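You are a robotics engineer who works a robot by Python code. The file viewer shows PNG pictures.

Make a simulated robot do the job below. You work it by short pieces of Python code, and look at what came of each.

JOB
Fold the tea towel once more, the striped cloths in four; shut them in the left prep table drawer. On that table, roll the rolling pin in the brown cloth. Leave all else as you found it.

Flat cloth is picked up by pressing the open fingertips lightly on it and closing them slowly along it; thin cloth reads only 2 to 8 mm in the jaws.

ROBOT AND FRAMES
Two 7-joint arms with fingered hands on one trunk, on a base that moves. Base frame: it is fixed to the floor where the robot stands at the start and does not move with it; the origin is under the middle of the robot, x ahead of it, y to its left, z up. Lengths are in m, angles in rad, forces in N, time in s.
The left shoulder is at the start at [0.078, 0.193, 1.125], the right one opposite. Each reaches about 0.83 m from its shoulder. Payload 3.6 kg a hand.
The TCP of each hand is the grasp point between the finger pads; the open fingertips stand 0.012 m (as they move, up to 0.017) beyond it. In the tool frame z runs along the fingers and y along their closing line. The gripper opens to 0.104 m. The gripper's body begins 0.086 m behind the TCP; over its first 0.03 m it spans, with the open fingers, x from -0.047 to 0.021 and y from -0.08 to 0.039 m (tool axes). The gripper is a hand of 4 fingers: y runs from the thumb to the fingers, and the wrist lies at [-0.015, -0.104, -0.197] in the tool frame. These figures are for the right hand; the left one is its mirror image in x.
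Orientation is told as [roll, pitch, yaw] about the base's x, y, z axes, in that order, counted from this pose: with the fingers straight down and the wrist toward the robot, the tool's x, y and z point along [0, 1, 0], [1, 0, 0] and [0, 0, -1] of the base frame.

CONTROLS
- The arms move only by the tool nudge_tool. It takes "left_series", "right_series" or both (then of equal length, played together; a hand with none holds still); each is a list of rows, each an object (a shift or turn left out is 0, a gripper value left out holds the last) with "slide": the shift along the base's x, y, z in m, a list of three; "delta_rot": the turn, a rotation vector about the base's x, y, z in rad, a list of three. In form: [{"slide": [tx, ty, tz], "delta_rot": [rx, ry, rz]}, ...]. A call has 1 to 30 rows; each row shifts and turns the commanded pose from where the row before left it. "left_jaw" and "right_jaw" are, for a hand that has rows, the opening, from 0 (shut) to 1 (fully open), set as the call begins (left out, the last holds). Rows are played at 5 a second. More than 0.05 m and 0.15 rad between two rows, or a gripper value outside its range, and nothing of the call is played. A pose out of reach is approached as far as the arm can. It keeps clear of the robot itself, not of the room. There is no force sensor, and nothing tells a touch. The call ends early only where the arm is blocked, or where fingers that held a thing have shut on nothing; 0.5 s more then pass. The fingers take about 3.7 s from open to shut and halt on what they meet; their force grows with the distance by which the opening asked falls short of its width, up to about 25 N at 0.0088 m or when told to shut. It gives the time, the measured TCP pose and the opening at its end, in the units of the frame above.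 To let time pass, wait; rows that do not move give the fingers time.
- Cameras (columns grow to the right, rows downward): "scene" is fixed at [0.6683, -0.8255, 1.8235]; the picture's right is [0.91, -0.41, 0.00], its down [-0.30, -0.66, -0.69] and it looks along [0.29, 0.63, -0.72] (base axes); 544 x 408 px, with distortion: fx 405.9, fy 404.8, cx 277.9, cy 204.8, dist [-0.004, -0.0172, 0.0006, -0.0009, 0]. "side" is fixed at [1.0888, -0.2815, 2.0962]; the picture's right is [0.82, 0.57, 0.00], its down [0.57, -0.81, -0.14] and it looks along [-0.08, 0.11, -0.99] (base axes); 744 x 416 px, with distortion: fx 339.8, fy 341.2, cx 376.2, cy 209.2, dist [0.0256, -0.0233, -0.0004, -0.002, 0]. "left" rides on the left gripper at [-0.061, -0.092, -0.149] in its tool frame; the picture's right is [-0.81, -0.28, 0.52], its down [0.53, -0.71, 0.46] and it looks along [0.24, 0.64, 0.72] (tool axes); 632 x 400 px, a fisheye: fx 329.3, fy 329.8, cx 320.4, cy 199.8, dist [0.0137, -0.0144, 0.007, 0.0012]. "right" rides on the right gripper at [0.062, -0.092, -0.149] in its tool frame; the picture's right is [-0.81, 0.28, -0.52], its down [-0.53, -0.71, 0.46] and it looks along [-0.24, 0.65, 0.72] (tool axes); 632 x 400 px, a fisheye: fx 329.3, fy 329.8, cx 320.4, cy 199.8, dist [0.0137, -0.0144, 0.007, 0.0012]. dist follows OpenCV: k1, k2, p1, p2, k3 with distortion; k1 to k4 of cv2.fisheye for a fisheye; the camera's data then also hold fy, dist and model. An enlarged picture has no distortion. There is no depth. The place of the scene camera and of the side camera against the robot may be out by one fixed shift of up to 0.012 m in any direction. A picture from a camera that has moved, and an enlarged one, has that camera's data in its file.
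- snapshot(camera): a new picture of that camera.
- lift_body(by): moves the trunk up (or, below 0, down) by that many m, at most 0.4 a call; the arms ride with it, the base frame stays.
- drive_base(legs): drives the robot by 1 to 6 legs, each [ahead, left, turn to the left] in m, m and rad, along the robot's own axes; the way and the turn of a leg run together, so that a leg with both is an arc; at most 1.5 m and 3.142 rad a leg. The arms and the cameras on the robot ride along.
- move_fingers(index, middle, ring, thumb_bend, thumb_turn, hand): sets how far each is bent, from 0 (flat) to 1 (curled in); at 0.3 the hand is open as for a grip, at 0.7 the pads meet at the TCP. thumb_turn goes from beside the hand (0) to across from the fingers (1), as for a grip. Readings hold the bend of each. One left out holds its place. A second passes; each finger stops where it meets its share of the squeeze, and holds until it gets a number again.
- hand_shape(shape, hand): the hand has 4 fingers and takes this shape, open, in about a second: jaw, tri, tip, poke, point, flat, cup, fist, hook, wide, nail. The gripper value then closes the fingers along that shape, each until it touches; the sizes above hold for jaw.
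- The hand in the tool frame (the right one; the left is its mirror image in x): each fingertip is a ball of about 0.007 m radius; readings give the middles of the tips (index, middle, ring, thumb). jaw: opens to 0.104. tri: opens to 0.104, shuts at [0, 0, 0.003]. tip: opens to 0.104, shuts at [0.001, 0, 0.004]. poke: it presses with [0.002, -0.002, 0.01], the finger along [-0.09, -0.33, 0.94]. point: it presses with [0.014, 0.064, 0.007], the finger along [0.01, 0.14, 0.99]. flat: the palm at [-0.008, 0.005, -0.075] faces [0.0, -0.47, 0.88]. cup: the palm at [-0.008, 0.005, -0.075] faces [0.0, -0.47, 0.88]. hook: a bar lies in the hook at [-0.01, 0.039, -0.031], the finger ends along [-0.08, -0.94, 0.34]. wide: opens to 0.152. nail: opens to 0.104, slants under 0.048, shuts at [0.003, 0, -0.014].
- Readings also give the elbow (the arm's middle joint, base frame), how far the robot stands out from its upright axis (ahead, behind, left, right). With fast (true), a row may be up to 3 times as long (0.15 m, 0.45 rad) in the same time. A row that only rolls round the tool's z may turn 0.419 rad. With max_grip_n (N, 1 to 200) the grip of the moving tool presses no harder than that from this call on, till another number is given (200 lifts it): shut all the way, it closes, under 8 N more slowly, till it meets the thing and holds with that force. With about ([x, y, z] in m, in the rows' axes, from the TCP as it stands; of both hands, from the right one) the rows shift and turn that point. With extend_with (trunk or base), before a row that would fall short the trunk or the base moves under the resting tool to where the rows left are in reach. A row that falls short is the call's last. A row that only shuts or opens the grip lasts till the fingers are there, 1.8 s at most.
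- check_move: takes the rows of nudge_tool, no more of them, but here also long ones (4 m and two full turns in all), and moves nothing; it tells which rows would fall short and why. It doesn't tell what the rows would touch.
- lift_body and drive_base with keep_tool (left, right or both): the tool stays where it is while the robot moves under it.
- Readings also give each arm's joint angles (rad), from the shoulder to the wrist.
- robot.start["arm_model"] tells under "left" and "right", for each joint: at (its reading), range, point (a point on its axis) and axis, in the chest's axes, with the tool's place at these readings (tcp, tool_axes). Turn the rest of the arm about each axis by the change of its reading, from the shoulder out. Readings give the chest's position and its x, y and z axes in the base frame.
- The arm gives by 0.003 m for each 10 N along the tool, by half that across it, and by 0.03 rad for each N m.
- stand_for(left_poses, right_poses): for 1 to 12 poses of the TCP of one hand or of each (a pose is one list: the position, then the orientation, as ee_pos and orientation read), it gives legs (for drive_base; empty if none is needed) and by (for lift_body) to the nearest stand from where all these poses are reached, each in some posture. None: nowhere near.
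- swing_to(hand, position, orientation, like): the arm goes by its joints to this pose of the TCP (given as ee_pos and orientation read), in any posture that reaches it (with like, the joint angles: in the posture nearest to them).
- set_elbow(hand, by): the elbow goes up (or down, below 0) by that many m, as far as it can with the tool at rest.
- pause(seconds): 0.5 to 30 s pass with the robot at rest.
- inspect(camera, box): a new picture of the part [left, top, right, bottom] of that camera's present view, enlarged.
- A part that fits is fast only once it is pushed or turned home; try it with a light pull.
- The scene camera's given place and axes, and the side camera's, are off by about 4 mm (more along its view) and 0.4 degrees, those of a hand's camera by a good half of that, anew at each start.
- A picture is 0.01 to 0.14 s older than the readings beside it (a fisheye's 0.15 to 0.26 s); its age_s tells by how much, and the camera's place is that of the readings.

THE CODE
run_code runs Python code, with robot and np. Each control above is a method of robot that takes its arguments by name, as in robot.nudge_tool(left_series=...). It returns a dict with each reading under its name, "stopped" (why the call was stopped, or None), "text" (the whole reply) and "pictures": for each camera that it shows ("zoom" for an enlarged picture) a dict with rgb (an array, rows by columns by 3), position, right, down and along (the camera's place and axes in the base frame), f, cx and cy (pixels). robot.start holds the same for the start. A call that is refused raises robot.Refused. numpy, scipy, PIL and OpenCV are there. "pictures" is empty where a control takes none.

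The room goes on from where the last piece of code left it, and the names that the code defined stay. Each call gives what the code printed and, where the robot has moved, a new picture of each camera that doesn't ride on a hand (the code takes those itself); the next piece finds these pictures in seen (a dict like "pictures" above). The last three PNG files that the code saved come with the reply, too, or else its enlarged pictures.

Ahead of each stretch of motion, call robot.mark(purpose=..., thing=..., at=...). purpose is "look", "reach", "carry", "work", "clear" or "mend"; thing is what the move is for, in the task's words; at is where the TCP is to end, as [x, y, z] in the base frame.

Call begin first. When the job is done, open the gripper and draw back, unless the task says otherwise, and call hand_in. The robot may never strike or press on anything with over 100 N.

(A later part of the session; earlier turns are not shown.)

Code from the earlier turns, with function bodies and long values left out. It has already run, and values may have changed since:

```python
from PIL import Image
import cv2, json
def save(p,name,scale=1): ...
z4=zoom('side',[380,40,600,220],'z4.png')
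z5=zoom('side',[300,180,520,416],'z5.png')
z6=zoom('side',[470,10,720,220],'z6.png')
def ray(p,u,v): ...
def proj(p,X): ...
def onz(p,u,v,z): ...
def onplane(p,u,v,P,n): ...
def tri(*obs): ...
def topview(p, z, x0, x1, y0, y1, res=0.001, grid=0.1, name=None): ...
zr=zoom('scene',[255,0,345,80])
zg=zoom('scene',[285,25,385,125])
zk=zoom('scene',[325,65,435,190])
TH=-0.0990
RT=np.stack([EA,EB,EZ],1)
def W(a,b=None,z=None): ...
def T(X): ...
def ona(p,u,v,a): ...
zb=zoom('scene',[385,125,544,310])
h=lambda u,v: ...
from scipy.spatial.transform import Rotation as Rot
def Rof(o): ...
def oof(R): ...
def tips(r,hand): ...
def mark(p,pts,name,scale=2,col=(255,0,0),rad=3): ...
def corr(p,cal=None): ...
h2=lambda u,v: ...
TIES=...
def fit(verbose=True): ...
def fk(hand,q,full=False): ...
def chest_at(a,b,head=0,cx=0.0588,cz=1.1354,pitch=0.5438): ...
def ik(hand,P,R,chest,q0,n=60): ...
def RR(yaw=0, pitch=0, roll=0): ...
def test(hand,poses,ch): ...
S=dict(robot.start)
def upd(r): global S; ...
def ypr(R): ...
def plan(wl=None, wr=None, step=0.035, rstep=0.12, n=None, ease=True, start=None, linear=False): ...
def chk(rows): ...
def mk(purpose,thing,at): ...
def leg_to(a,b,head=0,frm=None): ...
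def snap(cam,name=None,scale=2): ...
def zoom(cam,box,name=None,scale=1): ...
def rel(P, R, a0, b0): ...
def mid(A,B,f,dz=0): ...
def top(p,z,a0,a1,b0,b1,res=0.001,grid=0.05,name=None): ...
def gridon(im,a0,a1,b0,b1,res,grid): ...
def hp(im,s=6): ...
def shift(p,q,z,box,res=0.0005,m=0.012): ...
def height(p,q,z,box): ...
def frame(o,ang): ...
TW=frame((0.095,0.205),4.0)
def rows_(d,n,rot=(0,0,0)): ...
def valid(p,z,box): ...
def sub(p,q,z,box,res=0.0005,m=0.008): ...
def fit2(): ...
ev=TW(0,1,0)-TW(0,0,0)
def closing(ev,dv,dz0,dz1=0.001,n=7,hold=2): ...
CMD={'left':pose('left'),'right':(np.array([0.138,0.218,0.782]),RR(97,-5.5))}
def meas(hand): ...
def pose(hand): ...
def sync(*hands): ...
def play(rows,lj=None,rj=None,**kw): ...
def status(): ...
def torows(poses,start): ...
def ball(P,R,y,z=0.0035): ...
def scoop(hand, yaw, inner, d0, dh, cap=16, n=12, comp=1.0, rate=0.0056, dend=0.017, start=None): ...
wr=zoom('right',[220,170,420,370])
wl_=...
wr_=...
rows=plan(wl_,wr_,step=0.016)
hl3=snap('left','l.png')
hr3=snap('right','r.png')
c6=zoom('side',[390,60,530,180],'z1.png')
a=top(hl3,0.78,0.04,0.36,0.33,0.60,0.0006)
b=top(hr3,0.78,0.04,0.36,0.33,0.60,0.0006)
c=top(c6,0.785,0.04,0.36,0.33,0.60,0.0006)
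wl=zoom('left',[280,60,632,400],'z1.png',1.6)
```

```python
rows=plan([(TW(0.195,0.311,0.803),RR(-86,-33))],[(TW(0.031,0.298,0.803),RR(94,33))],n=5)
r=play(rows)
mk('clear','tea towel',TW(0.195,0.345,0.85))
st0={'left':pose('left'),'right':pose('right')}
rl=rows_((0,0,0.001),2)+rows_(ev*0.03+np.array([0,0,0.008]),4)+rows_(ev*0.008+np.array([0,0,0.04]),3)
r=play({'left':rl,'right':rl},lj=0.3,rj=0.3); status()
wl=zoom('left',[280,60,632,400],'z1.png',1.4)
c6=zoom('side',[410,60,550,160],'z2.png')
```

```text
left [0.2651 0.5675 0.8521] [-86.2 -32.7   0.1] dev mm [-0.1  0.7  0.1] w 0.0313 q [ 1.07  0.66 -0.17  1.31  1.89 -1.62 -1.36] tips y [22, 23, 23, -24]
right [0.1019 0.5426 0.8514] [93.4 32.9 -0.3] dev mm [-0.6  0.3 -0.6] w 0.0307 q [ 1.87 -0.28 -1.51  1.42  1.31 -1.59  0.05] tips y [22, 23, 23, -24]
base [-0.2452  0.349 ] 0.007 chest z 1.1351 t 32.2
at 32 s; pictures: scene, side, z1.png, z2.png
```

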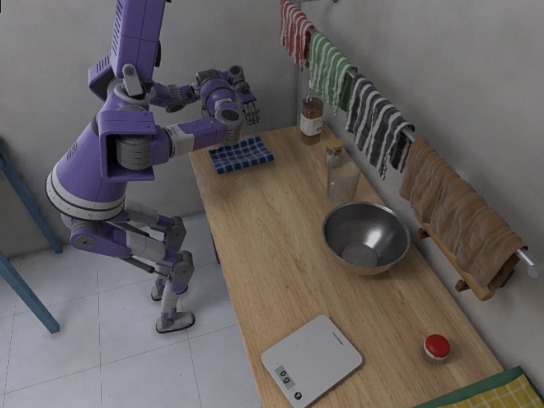

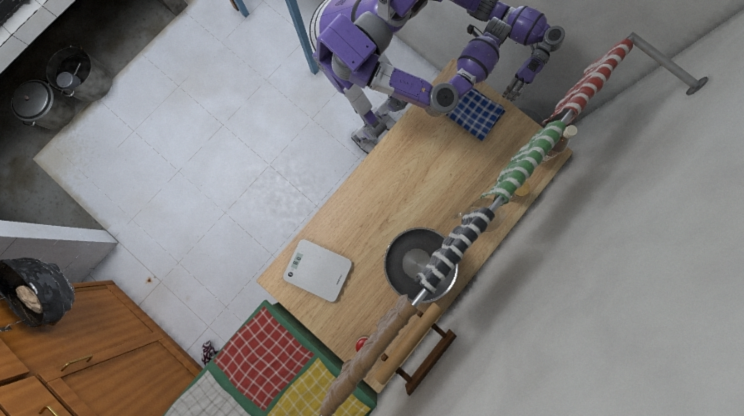

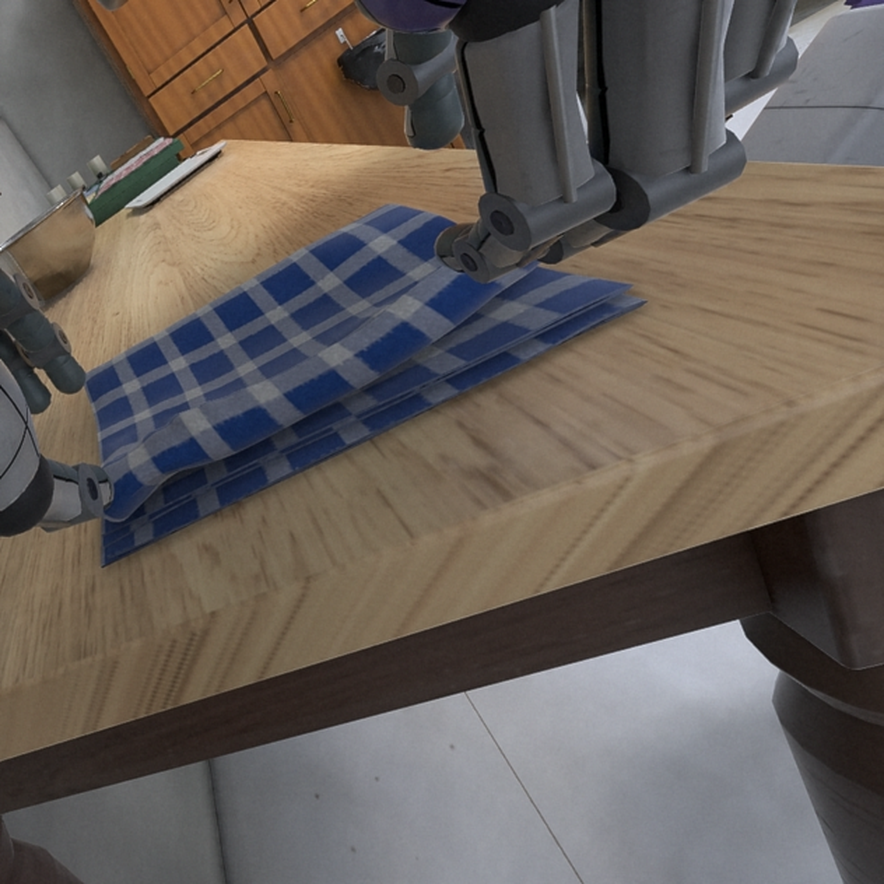

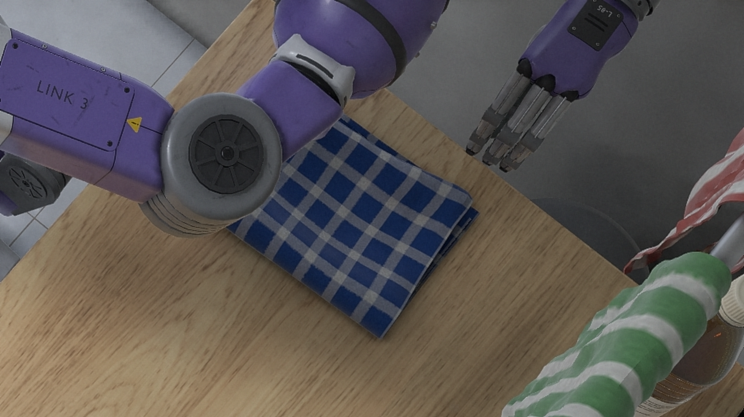

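```python
status()
c5=zoom('scene',[195,120,285,188]); hr3=snap('right')
a=top(c5,0.785,0.04,0.36,0.33,0.60,0.0006); b=top(hr3,0.785,0.04,0.36,0.33,0.60,0.0006); c=top(c6,0.785,0.04,0.36,0.33,0.60,0.0006)
Image.fromarray(np.hstack([a,b,c])).save('t1.png'); save(c5,'z1.png',2)
```

```text
left [0.2651 0.5675 0.8521] [-86.2 -32.7   0.1] dev mm [-0.1  0.7  0.1] w 0.0313 q [ 1.07  0.66 -0.17  1.31  1.89 -1.62 -1.36] tips y [22, 23, 23, -24]
right [0.1019 0.5426 0.8514] [93.4 32.9 -0.3] dev mm [-0.6  0.3 -0.6] w 0.0307 q [ 1.87 -0.28 -1.51  1.42  1.31 -1.59  0.05] tips y [22, 23, 23, -24]
base [-0.2452  0.349 ] 0.007 chest z 1.1351 t 32.2
at 32 s; pictures: t1.png, z1.png
```

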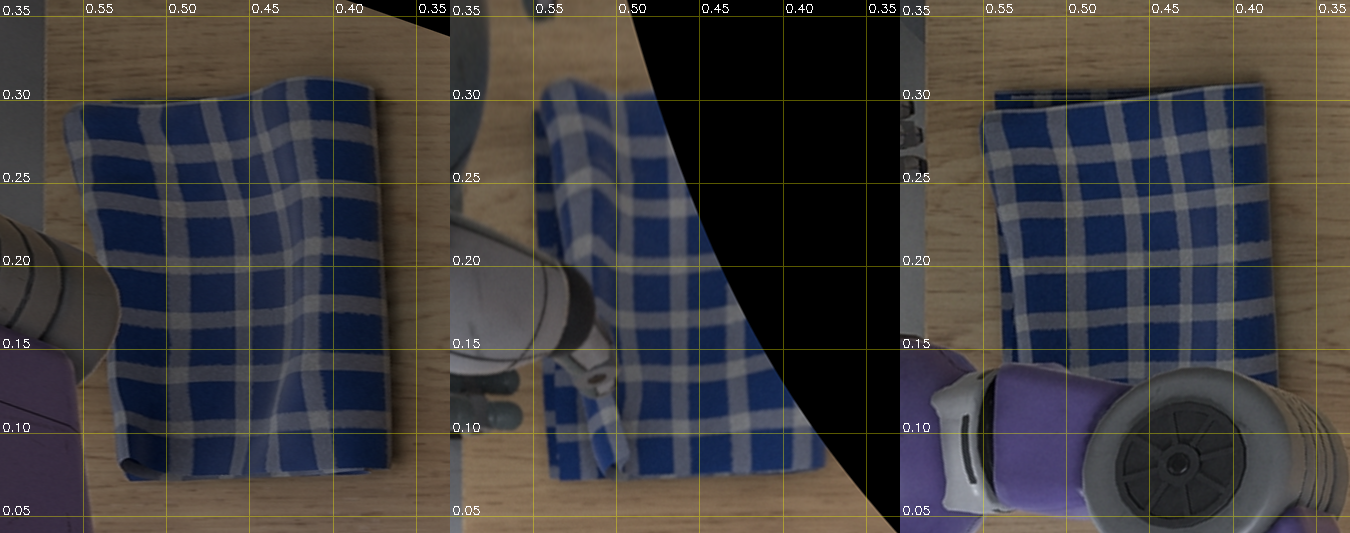

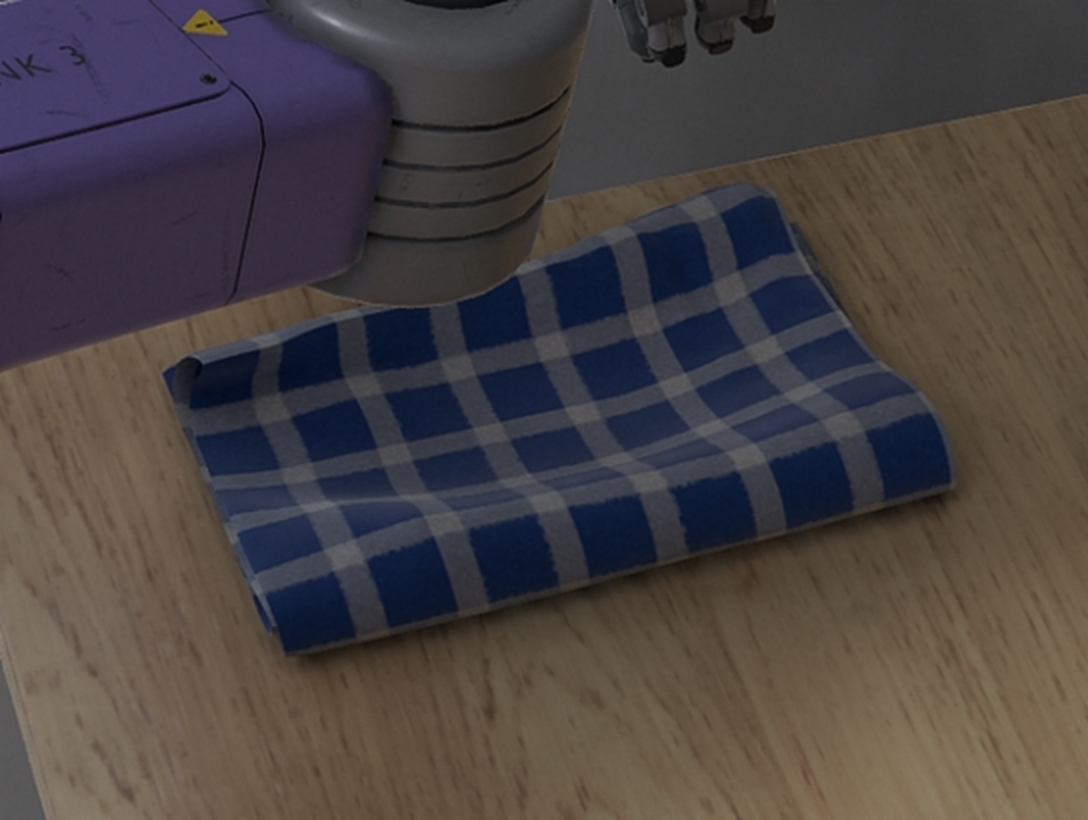

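```python
a=zoom('right',[220,230,400,400]); b=zoom('scene',[198,138,248,176]); b2=cv2.resize(b['rgb'],None,fx=632/b['rgb'].shape[0],fy=632/b['rgb'].shape[0])
Image.fromarray(np.hstack([a['rgb'][:632],b2[:632]])).save('z1.png'); zc=a; zs=b; print(a['rgb'].shape,b['rgb'].shape)
```

```text
(632, 632, 3) (410, 544, 3)
at 32 s; pictures: z1.png
```

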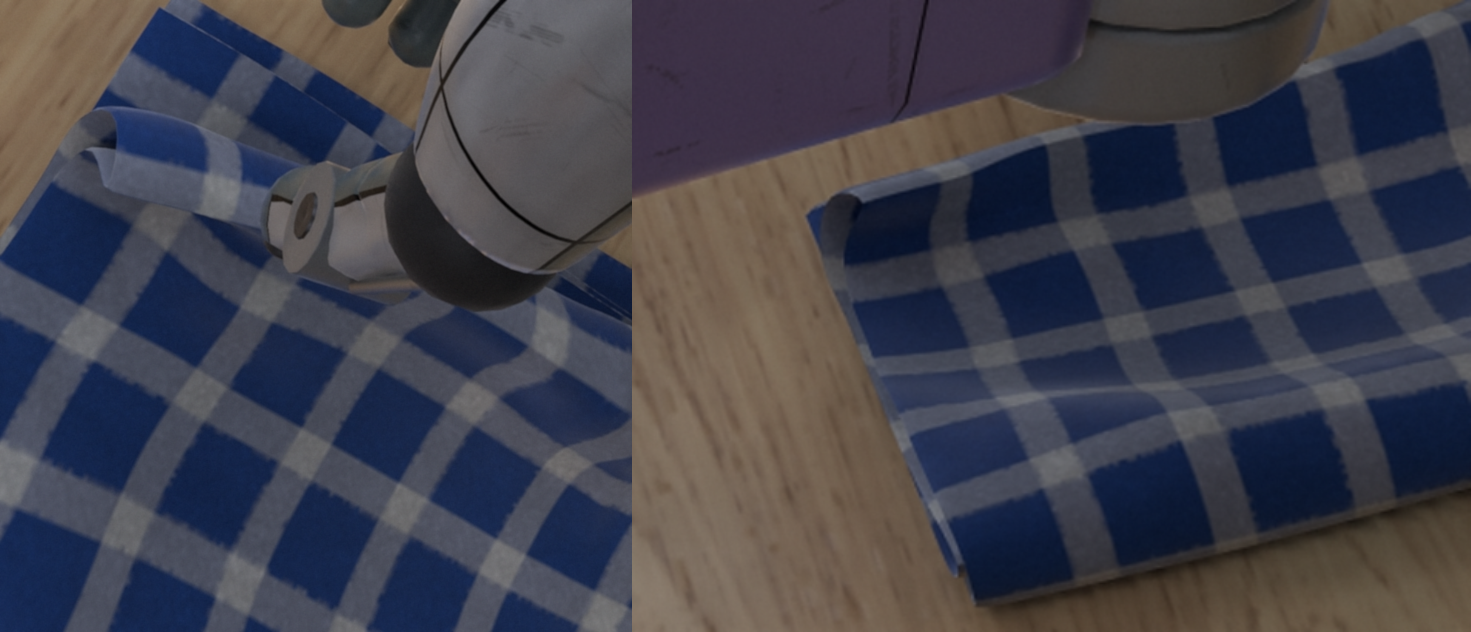

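```python
mk('work','tea towel',(0.090,0.535,0.808))
wr_=[((0.096,0.47,0.845),RR(94,27)),((0.094,0.44,0.815),RR(94,25)),((0.094,0.455,0.8075),RR(94,25)),((0.091,0.50,0.8075),RR(94,25)),((0.089,0.532,0.8075),RR(94,25)),((0.089,0.54,0.85),RR(90,20))]
rows=plan(None,wr_,step=0.016); print(len(rows['right']))
r=play(rows); status()
a=zoom('right',[220,200,420,400]); b=zoom('scene',[198,125,278,185]); b2=cv2.resize(b['rgb'],None,fx=632/b['rgb'].shape[0],fy=632/b['rgb'].shape[0])
Image.fromarray(np.hstack([a['rgb'][:632],b2[:632]])).save('z1.png')
```

```text
19
left [0.265  0.5673 0.8516] [-86.2 -32.7  -0. ] dev mm [-0.2  0.5 -0.4] w 0.0313 q [ 1.07  0.66 -0.17  1.31  1.9  -1.62 -1.36] tips y [22, 23, 23, -24]
right [0.0886 0.5401 0.8493] [90.  20.2 -0.1] dev mm [-0.4  0.1 -0.7] w 0.0304 q [ 1.83 -0.11 -1.5   1.68  1.24 -1.41  0.2 ] tips y [22, 23, 23, -24]
base [-0.2452  0.349 ] 0.007 chest z 1.1346 t 36.3
at 36 s; pictures: scene, side, z1.png
```

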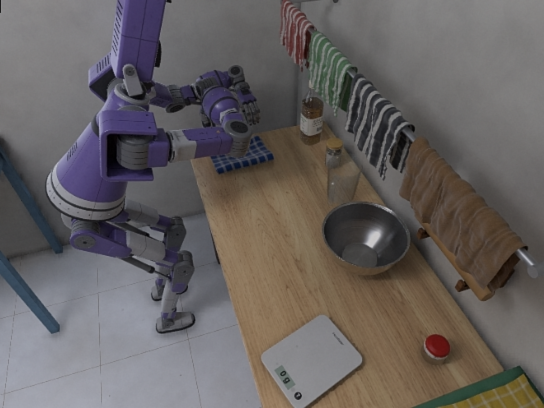

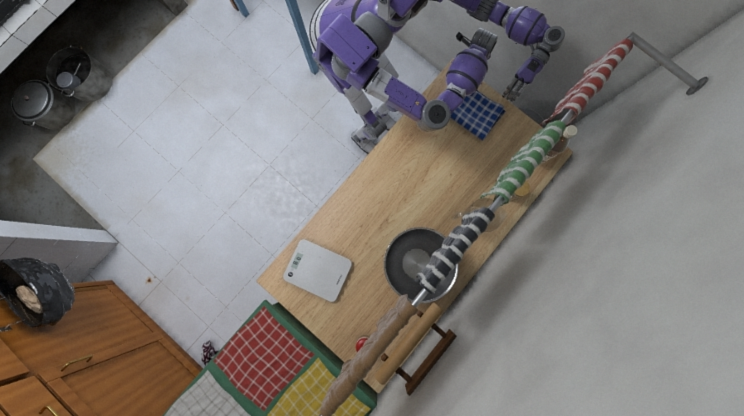

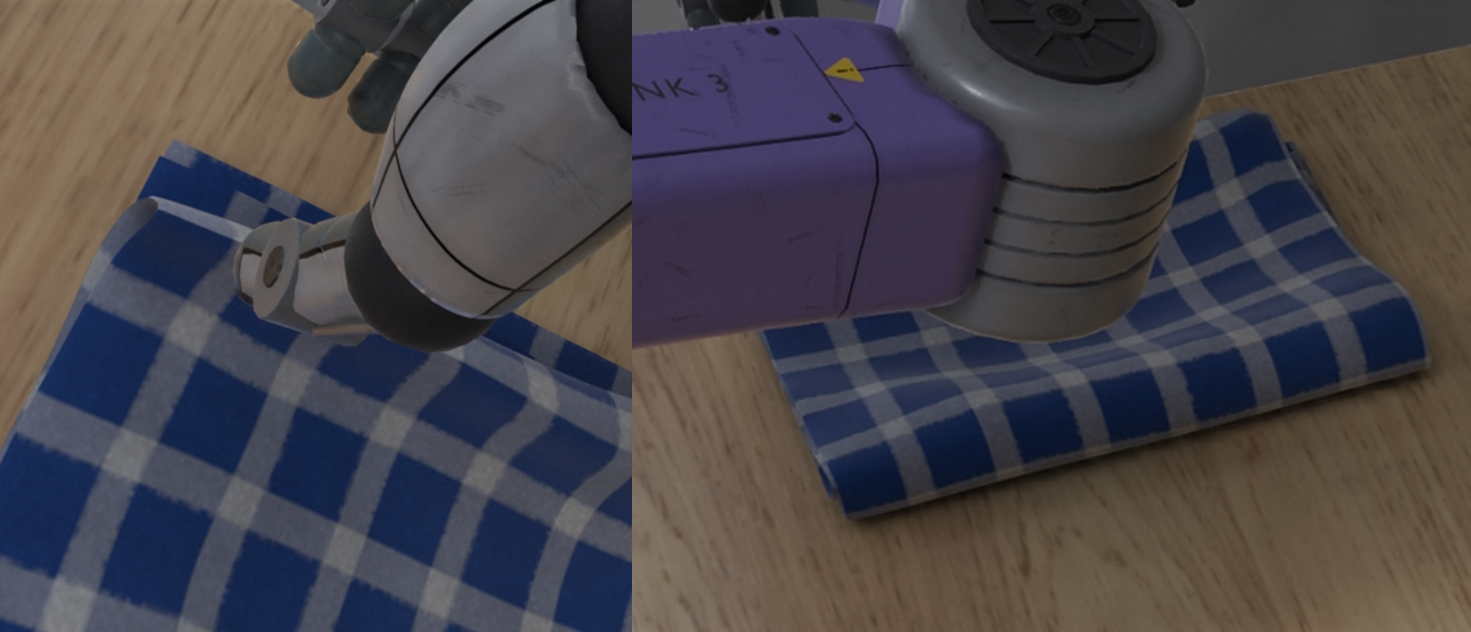

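```python
hl4=snap('left'); la=zoom('left',[0,0,260,120],'z1.png',1.6)
for nm,p,u,v in [('r1',None,0,0)]: pass
cz=lambda p:corr(p)
for t in TIES[14:17]: print(T(tri(*[(corr(p),*uv) for p,uv in t])[0]))
zk2=zoom('scene',[385,112,430,146]); zs2=zoom('side',[395,280,445,308])
Image.fromarray(np.hstack([zk2['rgb'][:410],zs2['rgb'][:410]])).save('z2.png'); print(zk2['f'],zs2['f'],zk2['rgb'].shape)
```

```text
[ 0.4157 -0.2374  1.306 ]
[0.4176 0.0463 1.3054]
[0.417  0.3223 1.3075]
4853.0 5051.9 (410, 544, 3)
at 36 s; pictures: z1.png, z2.png
```

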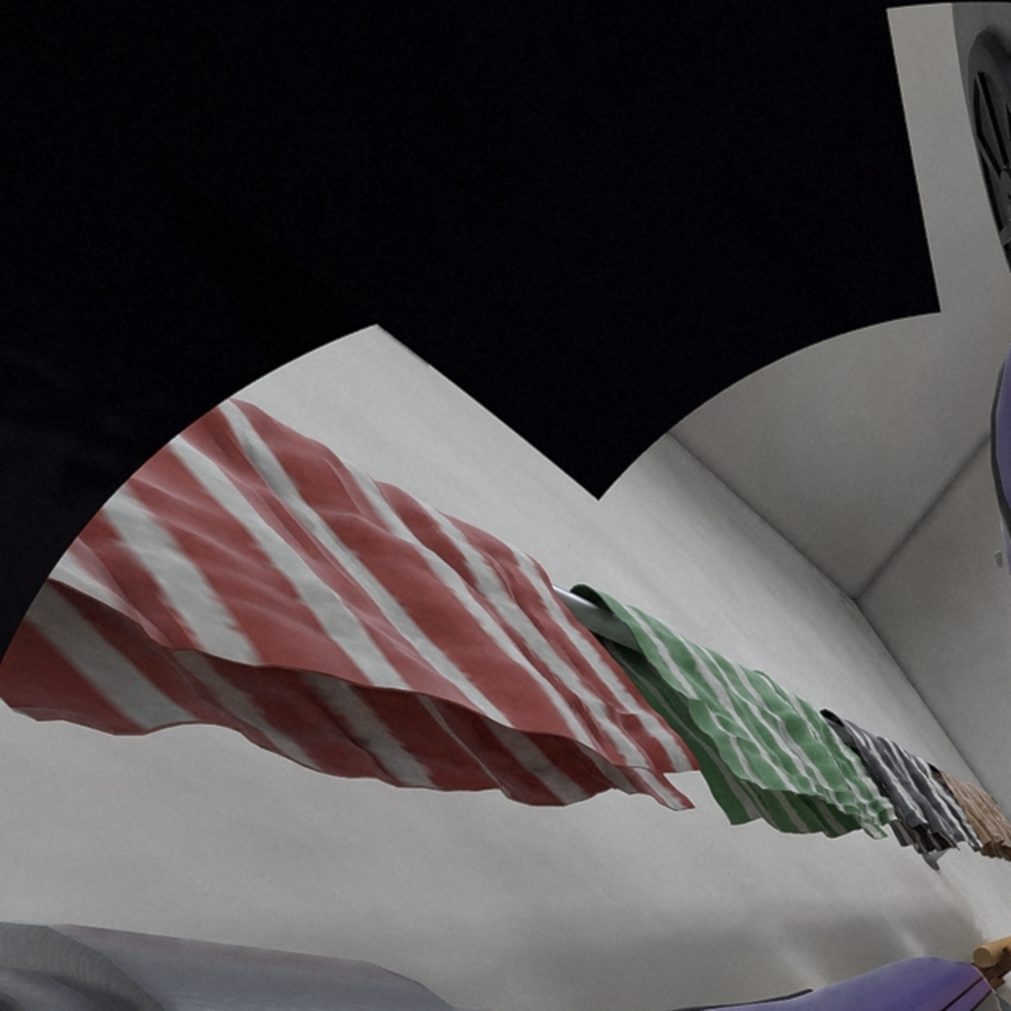

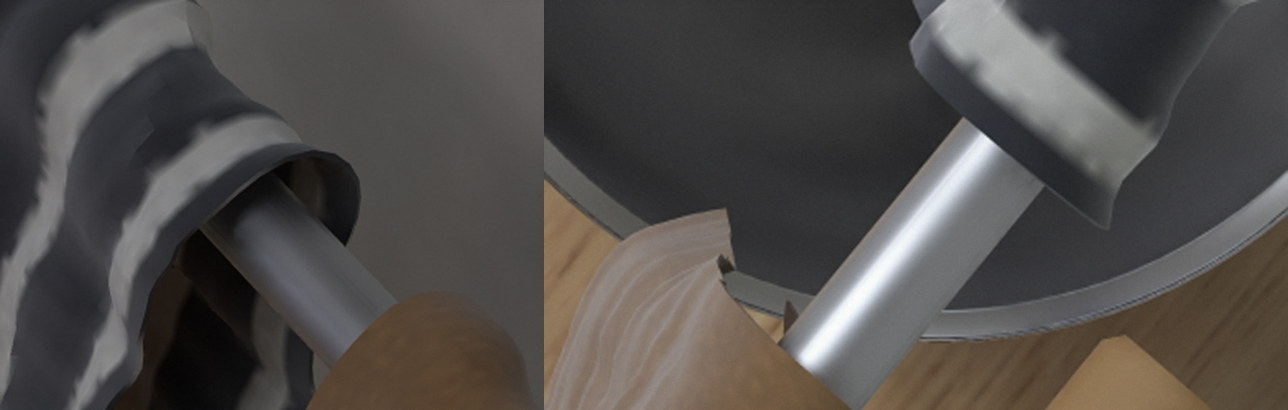

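```python
def line2(p,pts,q,qts):
    o,d1=ray(q,*qts[0]); _,d2=ray(q,*qts[1]); n=np.cross(d1,d2)
    return [T(onplane(p,*uv,o,n)) for uv in pts]
print('rail',line2(zs2,[(458,154),(280,377)],zk2,[(236,201),(363,335)]))
zr_,zg_,zk_,zb_=corr(zr),corr(zg),corr(zk),corr(zb); z6_,z5_,z4_=corr(z6),corr(z5),corr(z4)
print('red ends',T(onz(z6_,490,66,1.315)),T(onz(z6_,374,200,1.315)),'green',T(onz(z6_,348,227,1.315)),T(onz(z6_,238,372,1.315)),'black',T(onz(z5_,510,52,1.315)),T(onz(z5_,403,197,1.315)),'brown',T(onz(z5_,372,216,1.315)))
h16=lambda u,v:((u+.5)/1.6-.5,(v+.5)/1.6-.5)
for nm,A,B in [('red front R',(zr_,*h2(563,739)),(la,*h16(700,770))),('red front R2',(zr_,*h2(563,739)),(la,*h16(694,807))),('green front R',(zg_,*h2(552,755)),(la,*h16(888,836))),('green fR2',(zg_,*h2(552,755)),(la,*h16(893,820))),('green front L',(zg_,*h2(322,432)),(la,*h16(738,778)))]:
    X,e=tri(A,B); print(nm,T(X),e)
for nm,uv,aa in [('red front hem',(250,665),.397),('red front hem',(505,725),.397),('red front hem',(60,580),.397),('red back hem',(135,735),.437),('red back hem',(420,790),.437),('red back hem',(550,806),.437),('green back L',(732,824),.437),('green back',(800,833),.437),('green front',(790,790),.397)]:
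    print(nm,ona(la,*h16(*uv),aa))
print('scene red front L',ona(zr_,*h2(341,447),.397),'mid',ona(zr_,*h2(480,640),.397),'R',ona(zr_,*h2(563,739),.397),'back',ona(zr_,*h2(592,604),.437),ona(zr_,*h2(620,705),.437))
print('scene green front L',ona(zg_,*h2(322,432),.397),'mid',ona(zg_,*h2(440,595),.397),'R',ona(zg_,*h2(552,755),.397),'back',ona(zg_,*h2(585,680),.437),ona(zg_,*h2(636,714),.437))
print('scene black front L',ona(zk_,*h2(313,420),.397),'mid',ona(zk_,*h2(425,568),.397),'R',ona(zk_,*h2(565,760),.397),'back',ona(zk_,*h2(610,640),.437),ona(zk_,*h2(685,710),.437))
```

```text
rail [array([ 0.4159, -0.219 ,  1.3054]), array([ 0.4164, -0.2625,  1.3048])]
red ends [0.4205 0.5787 1.315 ] [0.4138 0.3398 1.315 ] green [0.41   0.2912 1.315 ] [0.4173 0.0615 1.315 ] black [0.4076 0.0158 1.315 ] [ 0.4184 -0.2183  1.315 ] brown [ 0.4034 -0.2618  1.315 ]
red front R [0.4003 0.3483 1.1617] [0.0003, 0.0003]
red front R2 [0.4101 0.3697 1.1442] [0.0044, 0.0044]
green front R [0.4125 0.0966 1.1448] [0.0033, 0.0033]
green fR2 [0.4025 0.0778 1.1591] [0.0036, 0.0036]
green front L [0.4038 0.3061 1.1654] [0.0023, 0.0023]
red front hem [0.397  0.5363 1.156 ]
red front hem [0.397  0.4641 1.1566]
red front hem [0.397  0.5597 1.1707]
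red back hem [0.437  0.5505 1.1586]
red back hem [0.437  0.4855 1.151 ]
red back hem [0.437  0.4321 1.1512]
green back L [0.437  0.2991 1.1561]
green back [0.437  0.2173 1.1566]
green front [0.397  0.2638 1.1606]
scene red front L [0.397  0.5629 1.1686] mid [0.397  0.4179 1.1634] R [0.397  0.3401 1.166 ] back [0.437  0.417  1.1701] [0.437  0.3884 1.1475]
scene green front L [0.397  0.2891 1.1727] mid [0.397  0.1699 1.1679] R [0.397  0.0684 1.162 ] back [0.437  0.1245 1.1504] [0.437  0.0838 1.1608]
scene black front L [0.397  0.0103 1.1603] mid [ 0.397  -0.0942  1.1589] R [ 0.397  -0.2094  1.1547] back [ 0.437  -0.1671  1.1682] [ 0.437  -0.2188  1.1758]
at 36 s; pictures: none, as the robot has not moved
```

```python
RA,RZ=0.4165,1.3055
mk('reach','red striped cloth',(RA,0.548,RZ))
r=upd(robot.lift_body(by=0.14)); sync(); status(); print(S['chest position'],S['chest axes'],S['trunk travel left (down, up)'],S['stands out'])
def chest_now(): return np.array(S['chest position']),np.array(S['chest axes']).T
ch=chest_now(); print(T(ch[0]))
Q0={h_:np.array(S[h_+'_joint angles']) for h_ in ('left','right')}
test('left',[((RA,0.548,z),RR(0,p)) for p,z in ((-10,1.31),(0,1.31),(8,1.31),(8,1.36))],ch); test('right',[((RA,0.37,z),RR(0,p)) for p,z in ((-10,1.31),(0,1.31),(8,1.31),(8,1.36))],ch)
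```

```text
left [0.2649 0.5667 0.9893] [-86.  -33.   -0.1] dev mm [0. 0. 0.] w 0.0313 q [ 0.96  0.49 -0.07  1.01  1.67 -1.75 -1.47] tips y [22, 23, 23, -24]
right [0.0884 0.5404 0.9882] [90.  20.2  0.1] dev mm [0. 0. 0.] w 0.0304 q [ 1.4  -0.13 -1.33  1.52  1.11 -1.53 -0.02] tips y [22, 23, 23, -24]
base [-0.2452  0.349 ] 0.007 chest z 1.2801 t 38.6
[0.632, 0.3526, 1.2801] [[0.9582, -0.0899, -0.2714], [0.0934, 0.9956, -0.0002], [0.2703, -0.0252, 0.9625]] [-0.498, 0.038] [0.56, 0.26, 0.48, 0.26]
[-0.2283  0.3513  1.2801]
   left [0.42 0.55 1.31] err 0.000 marg 0.48 [ 1.91  0.48 -0.88  1.16  0.87 -1.53  0.46] [0.07 0.67 1.31]
   left [0.42 0.55 1.31] err 0.000 marg 0.49 [ 2.1   0.4  -1.15  0.84  1.14 -1.52  0.37] [0.07 0.64 1.36]
   left [0.42 0.55 1.31] err 0.000 marg 0.17 [ 2.23  0.12 -1.16  0.2   1.16 -1.52  0.07] [0.08 0.56 1.4 ]
   left [0.42 0.55 1.36] err 0.024 marg 0.38 [ 2.26  0.22 -1.17  0.44  1.17 -1.63  0.18] [0.07 0.59 1.41]
   right [0.42 0.37 1.31] err 0.000 marg 0.45 [ 2.09  0.05 -1.2   0.89  0.93 -1.45  0.78] [0.09 0.17 1.36]
   right [0.42 0.37 1.31] err 0.000 marg 0.19 [ 2.22 -0.21 -1.2   0.25  1.09 -1.42  0.46] [0.07 0.25 1.39]
   right [0.42 0.37 1.31] err 0.030 marg 0.24 [ 2.2  -0.16 -1.19  0.33  1.11 -1.55  0.48] [0.07 0.24 1.39]
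   right [0.42 0.37 1.36] err 0.049 marg 0.25 [ 2.27 -0.15 -1.18  0.33  1.11 -1.61  0.47] [0.06 0.23 1.41]
at 39 s; pictures: scene, side
```

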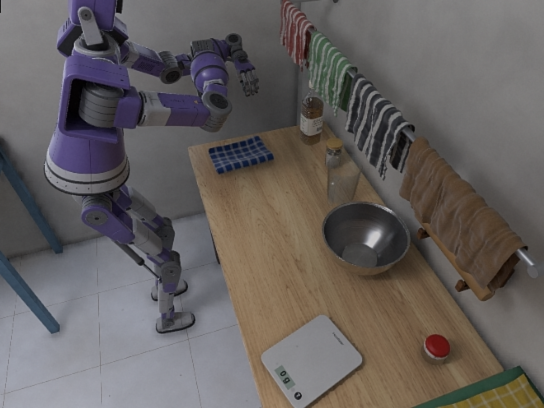

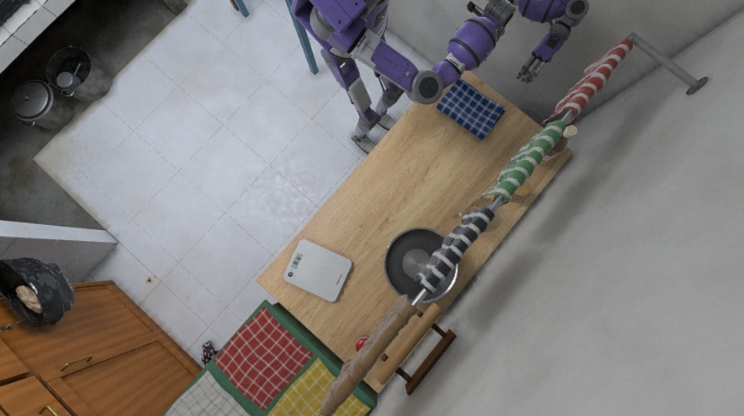

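```python
def chest_for(a,b,head=0):
    x,y,th=S['robot x, y, heading']; c,Rc=chest_now(); D=Rot.from_euler('z',TH+head-th).as_matrix()
    return W(a,b,0)+D@(c-np.array([x,y,0])),D@Rc
A0,B0=-0.175,0.42
ch=chest_for(A0,B0)
test('left',[((RA,0.545,z),RR(-5,p)) for p,z in ((8,1.305),(8,1.365))],ch); test('right',[((RA,0.367,z),RR(5,p)) for p,z in ((8,1.305),(8,1.365))],ch)
Lp=rel((RA,0.545,1.365),RR(-5,6),A0,B0); Rp=rel((RA,0.367,1.365),RR(5,6),A0,B0)
wl_=[((0.25,0.53,1.15),RR(-50,-22)),((0.27,0.49,1.32),RR(-15,-5)),Lp]
wr_=[((0.16,0.36,1.13),RR(50,5)),((0.25,0.30,1.31),RR(15,0)),Rp]
rows=plan(wl_,wr_); chk(rows)
ch=chest_for(-0.23,0.22); print('lay')
test('left',[((0.07,0.31,0.94),RR(-5,18)),((0.21,0.31,0.80),RR(-5,28)),((0.185,0.095,0.785),RR(-90,5)),((0.185,0.12,0.785),RR(-90,16)),((0.185,0.33,0.80),RR(-90,-33))],ch)
test('right',[((0.07,0.13,0.94),RR(5,18)),((0.21,0.13,0.80),RR(5,28)),((0.085,0.095,0.785),RR(90,-5)),((0.085,0.33,0.80),RR(90,33))],ch)
```

```text
left [0.42 0.55 1.3 ] err 0.000 marg 0.35 [ 2.17  0.43 -1.29  1.12  1.36 -1.65  0.58] [0.14 0.72 1.38]
   left [0.42 0.55 1.36] err 0.000 marg 0.35 [ 2.34  0.33 -1.42  0.87  1.5  -1.66  0.46] [0.13 0.69 1.42]
   right [0.42 0.37 1.3 ] err 0.000 marg 0.40 [ 2.21  0.27 -1.38  1.04  1.41 -1.61  0.67] [0.15 0.17 1.39]
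   right [0.42 0.37 1.36] err 0.000 marg 0.36 [ 2.35  0.16 -1.41  0.76  1.49 -1.65  0.52] [0.13 0.21 1.43]
19 rows: every row is in reach
left fingertips at the last pose, as now bent (base frame): [[1.236, 0.412, 1.361], [1.24, 0.429, 1.361], [1.243, 0.445, 1.365], [1.192, 0.427, 1.366]]
right fingertips at the last pose, as now bent (base frame): [[1.22, 0.251, 1.36], [1.221, 0.234, 1.36], [1.221, 0.218, 1.363], [1.175, 0.245, 1.366]]
lay
   left [0.07 0.31 0.94] err 0.000 marg 0.10 [ 1.01  0.74 -1.18  2.42  0.67 -1.77  1.3 ] [-0.02  0.61  1.1 ]
   left [0.21 0.31 0.8 ] err 0.000 marg 0.71 [ 1.12  0.5  -1.31  1.47  0.83 -1.3   0.88] [0.03 0.54 1.09]
   left [0.18 0.1  0.78] err 0.000 marg 0.49 [ 1.11  0.08 -1.38  1.13  1.2  -0.9  -0.67] [0.04 0.41 1.07]
   left [0.18 0.12 0.78] err 0.000 marg 0.45 [ 1.14  0.05 -1.39  1.13  1.07 -1.07 -0.56] [0.05 0.4  1.07]
   left [0.18 0.33 0.8 ] err 0.000 marg 0.67 [ 0.65  0.48 -0.48  1.05  1.88 -1.34 -1.82] [-0.07  0.55  1.02]
   right [0.07 0.13 0.94] err 0.000 marg 0.09 [ 1.34  0.81 -1.53  2.42  0.76 -1.59  1.49] [ 0.01 -0.18  1.16]
   right [0.21 0.13 0.8 ] err 0.000 marg 0.78 [ 1.21  0.52 -1.45  1.47  0.91 -1.23  0.93] [ 0.04 -0.1   1.11]
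   right [0.08 0.1  0.78] err 0.000 marg 0.74 [ 0.9   0.96 -1.37  1.77  1.65 -0.64 -1.17] [-0.07 -0.21  1.11]
   right [0.08 0.33 0.8 ] err 0.000 marg 0.36 [ 1.15 -0.04 -1.59  1.36  0.89 -1.38 -0.12] [0.04 0.07 1.08]
at 39 s; pictures: scene, side
```

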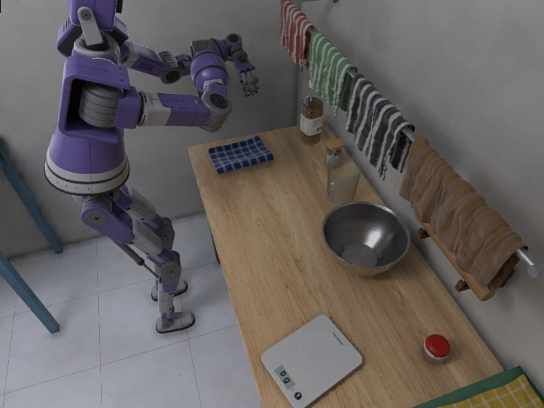

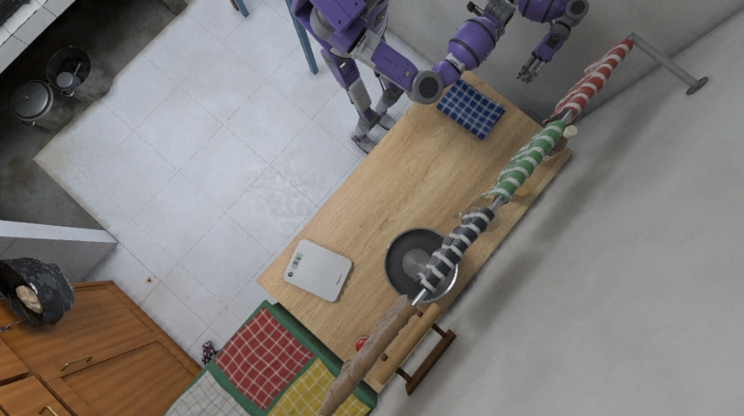

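```python
r=play(rows,lj=0.58,rj=0.58); status(); print(S['stands out'])
if not r['stopped']:
    r=upd(robot.drive_base(legs=[leg_to(A0,B0)])); sync(); status()
hl=snap('left'); hr=snap('right'); Image.fromarray(np.hstack([hl['rgb'],hr['rgb']])).save('l.png')
```

```text
left [0.3456 0.4782 1.3669] [-4.5  5.9 -0.1] dev mm [0.2 0.1 1.9] w 0.0598 q [ 2.17  0.3  -1.    0.94  1.13 -1.81  0.45] tips y [37, 38, 37, -38]
right [0.3466 0.3004 1.3658] [ 5.5  6.  -0.3] dev mm [-0.1  0.3  0.8] w 0.0605 q [ 2.23  0.15 -1.11  0.84  1.19 -1.76  0.53] tips y [37, 38, 38, -38]
base [-0.2452  0.349 ] 0.007 chest z 1.2804 t 43.0
[0.66, 0.26, 0.34, 0.29]
STOPPED: stopped in leg 1: the robot was blocked (the scanner: something stands in the base's way); the commanded pose is now the measured one
left [0.3906 0.5225 1.367 ] [-4.9  5.8 -0.1] dev mm [0. 0. 0.] w 0.0598 q [ 2.17  0.3  -1.    0.94  1.13 -1.81  0.45] tips y [37, 38, 37, -38]
right [0.3907 0.3448 1.3659] [ 5.2  5.9 -0.3] dev mm [0. 0. 0.] w 0.0605 q [ 2.23  0.15 -1.11  0.84  1.19 -1.76  0.53] tips y [37, 38, 38, -38]
base [-0.1999  0.3982] 0.006 chest z 1.2804 t 47.1
at 47 s; pictures: scene, side, l.png
```

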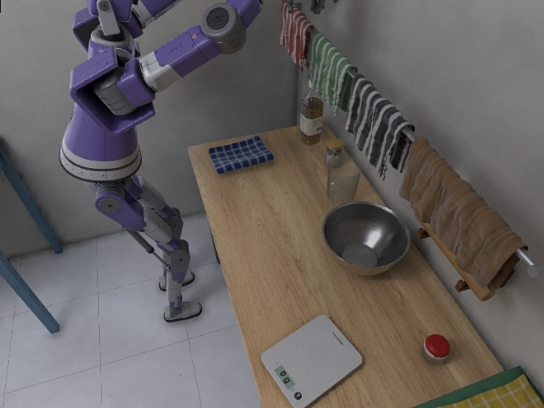

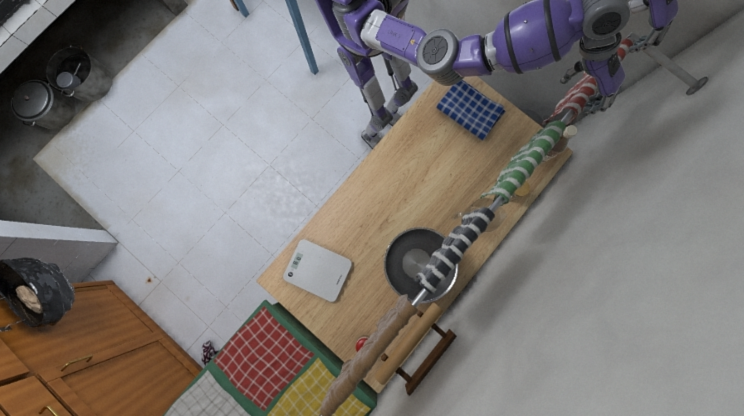

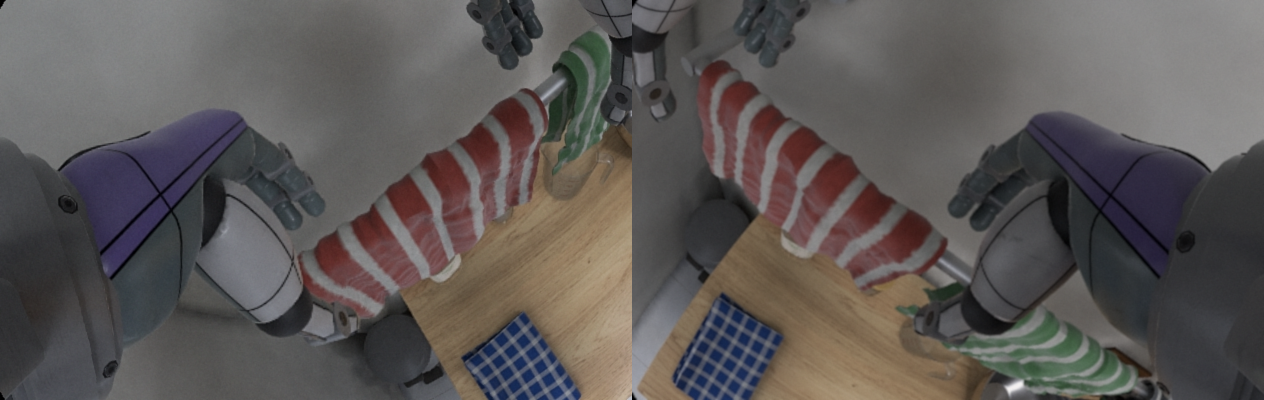

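```python
pts=W(np.array([[RA,b,RZ] for b in (0.30,0.315,0.33,0.367,0.545,0.585,0.60)]))
a=zoom('left',[480,30,632,182]); b=zoom('right',[260,200,400,340]); c=zoom('right',[20,10,160,150])
Image.fromarray(np.hstack([mark(a,pts,None,1,(0,255,255)),mark(b,pts,None,1,(0,255,255)),mark(c,pts,None,1,(0,255,255))])).save('z1.png')
ch=chest_now(); Q0={h_:np.array(S[h_+'_joint angles']) for h_ in ('left','right')}
test('left',[((RA,0.545,z),RR(-5,p)) for p,z in ((7,1.305),(6,1.355))],ch); test('right',[((RA,0.367,z),RR(5,p)) for p,z in ((7,1.305),(6,1.355))],ch)
```

```text
left [0.42 0.55 1.3 ] err 0.000 marg 0.42 [ 2.18  0.41 -1.34  0.97  1.38 -1.58  0.46] [0.11 0.69 1.38]
   left [0.42 0.55 1.36] err 0.000 marg 0.40 [ 2.29  0.33 -1.37  0.78  1.43 -1.61  0.37] [0.11 0.66 1.41]
   right [0.42 0.37 1.3 ] err 0.000 marg 0.44 [ 2.2   0.14 -1.36  0.81  1.36 -1.57  0.58] [0.13 0.19 1.39]
   right [0.42 0.37 1.36] err 0.000 marg 0.41 [ 2.31  0.02 -1.35  0.56  1.38 -1.6   0.45] [0.11 0.23 1.42]
at 47 s; pictures: z1.png
```

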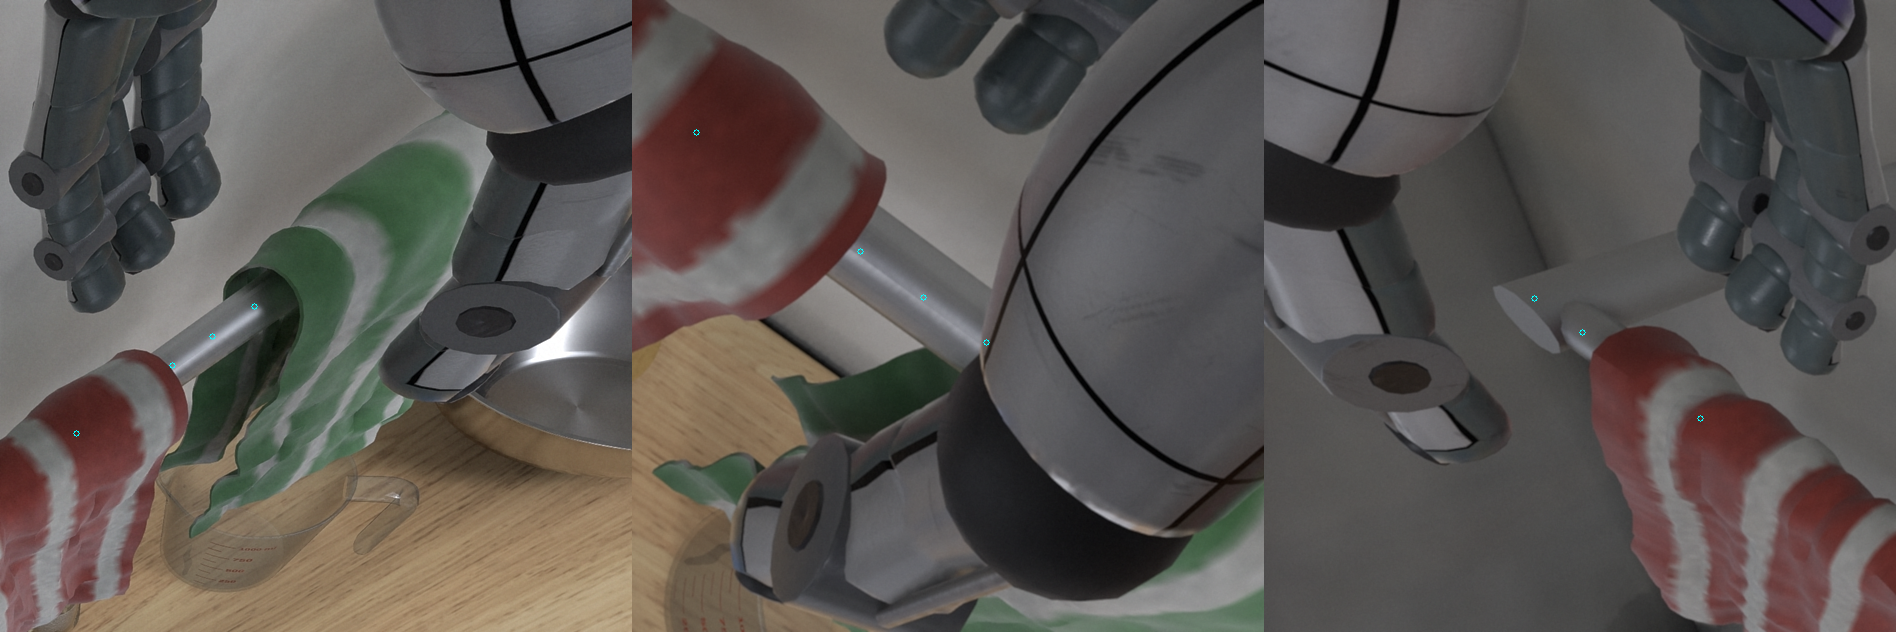

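```python
def rail_down(bl,br,p,zc=-0.006):
    out={}
    for h_,b,y in (('left',bl,-5),('right',br,5)):
        out[h_]=[((RA-0.003,b,RZ+0.045),RR(y,p)),((RA,b,RZ+zc+0.0035),RR(y,p))]
    return plan(out['left'],out['right'],step=0.016)
r=play(rail_down(0.543,0.368,7)); status()
if not r['stopped']:
    r=play({'left':rows_((0,0,0),9),'right':rows_((0,0,0),9)},lj=0,rj=0,max_grip_n=8); status()
a=zoom('left',[470,40,632,202]); c=zoom('right',[20,40,180,200]); b=zoom('right',[240,180,400,340])
Image.fromarray(np.hstack([a['rgb'],b['rgb'],c['rgb']])).save('z1.png')
```

```text
left [0.4165 0.5433 1.3024] [-4.9  6.9  0.1] dev mm [ 0.   0.3 -0.6] w 0.0598 q [ 2.04  0.36 -1.    0.99  1.1  -1.72  0.42] tips y [37, 38, 37, -38]
right [0.4165 0.3681 1.303 ] [5.3 7.  0.2] dev mm [-0.   0.1 -0. ] w 0.0605 q [ 2.11  0.11 -1.12  0.82  1.14 -1.66  0.55] tips y [37, 38, 38, -38]
base [-0.1999  0.3982] 0.006 chest z 1.2804 t 49.0
left [0.4195 0.5433 1.3011] [-5.   6.9  0.1] dev mm [ 3.   0.3 -1.9] w 0.0109 q [ 2.04  0.36 -1.    0.98  1.1  -1.72  0.42] tips y [17, 16, 15, -14]
right [0.4202 0.3678 1.3016] [5.4 7.  0.2] dev mm [ 3.7 -0.2 -1.4] w 0.0077 q [ 2.11  0.11 -1.12  0.81  1.13 -1.66  0.55] tips y [15, 14, 13, -15]
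base [-0.1999  0.3982] 0.006 chest z 1.2804 t 53.2
at 53 s; pictures: scene, side, z1.png
```

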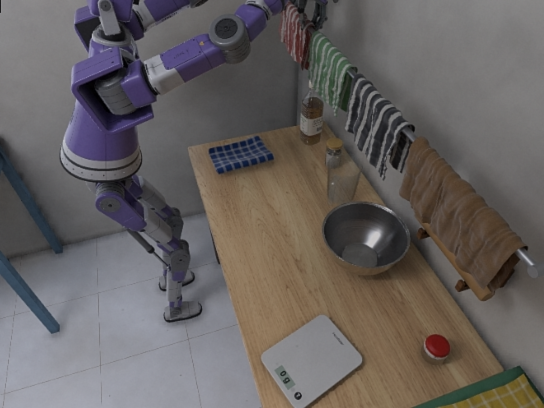

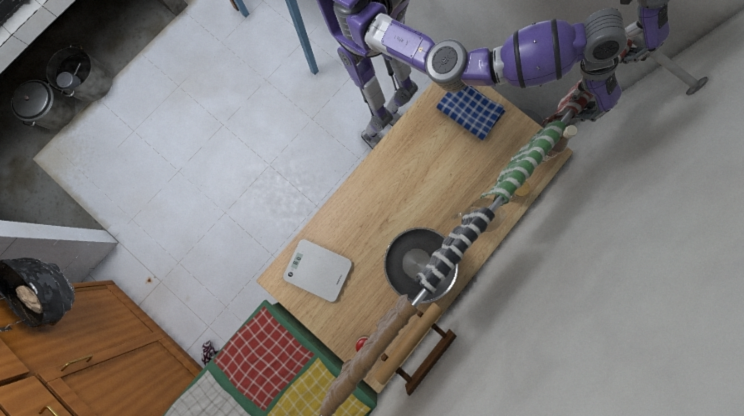

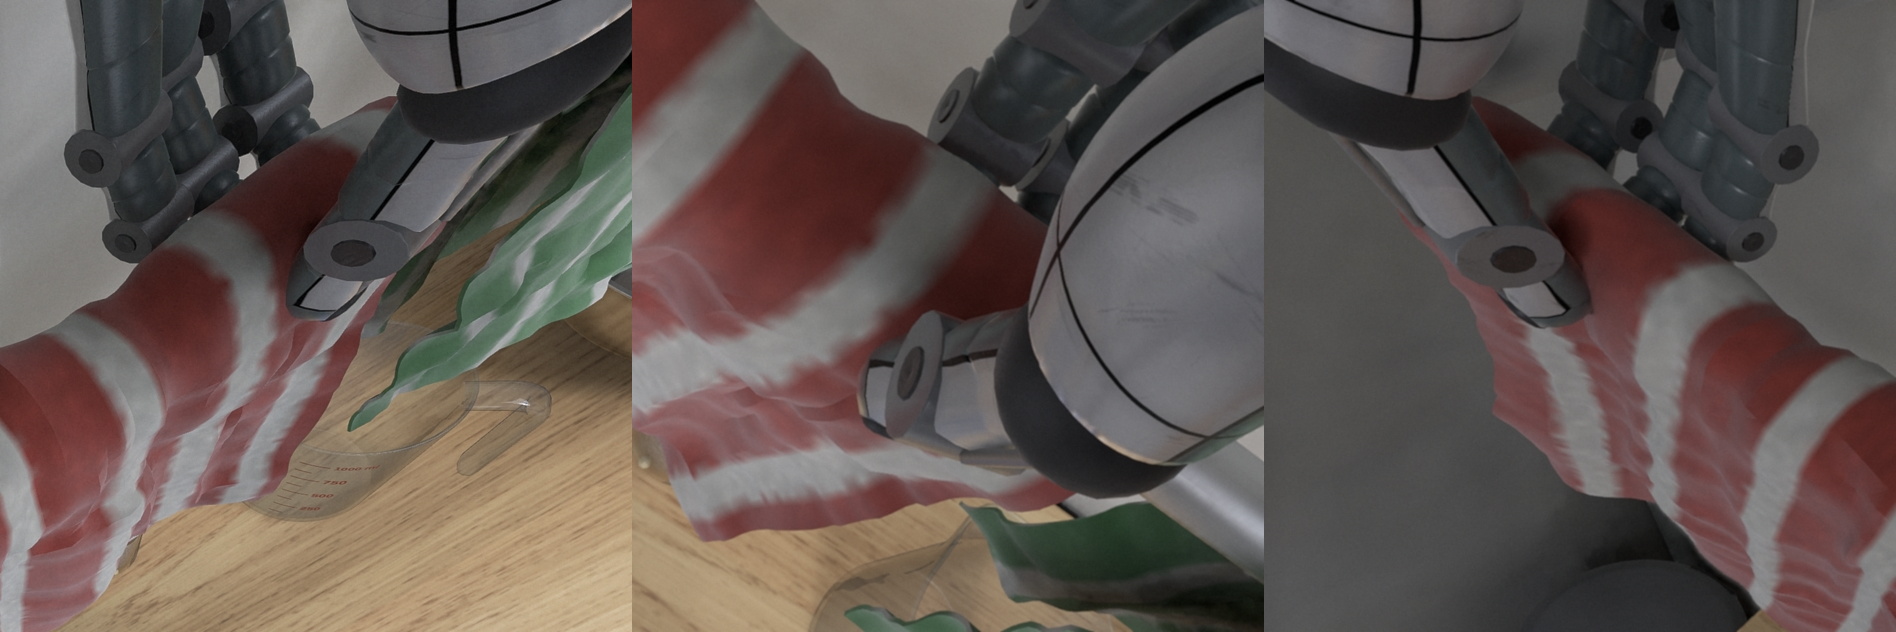

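```python
mk('carry','red striped cloth',(0.21,0.31,0.80))
rl=rows_((0.003,0,0.006),2)+rows_((0,0,0.02),12)+rows_((0,0,0.014),3)
r=play({'left':rl,'right':rl}); status()
a=zoom('left',[470,40,632,202]); c=zoom('right',[20,40,180,200]); b=zoom('right',[240,180,400,340])
Image.fromarray(np.hstack([a['rgb'],b['rgb'],c['rgb']])).save('z1.png')
```

```text
left [0.4197 0.5429 1.3435] [-4.9  6.9  0.1] dev mm [ 0.2 -0.1  0.5] w 0.0081 q [ 2.15  0.27 -1.    0.78  1.09 -1.74  0.32] tips y [11, 10, 8, -6]
right [0.4194 0.368  1.3433] [5.3 7.1 0.2] dev mm [-0.1 -0.   0.3] w 0.0031 q [ 2.22 -0.01 -1.1   0.54  1.14 -1.66  0.41] tips y [9, 8, 5, -6]
base [-0.1999  0.3982] 0.006 chest z 1.2805 t 57.0
at 57 s; pictures: scene, side, z1.png
```

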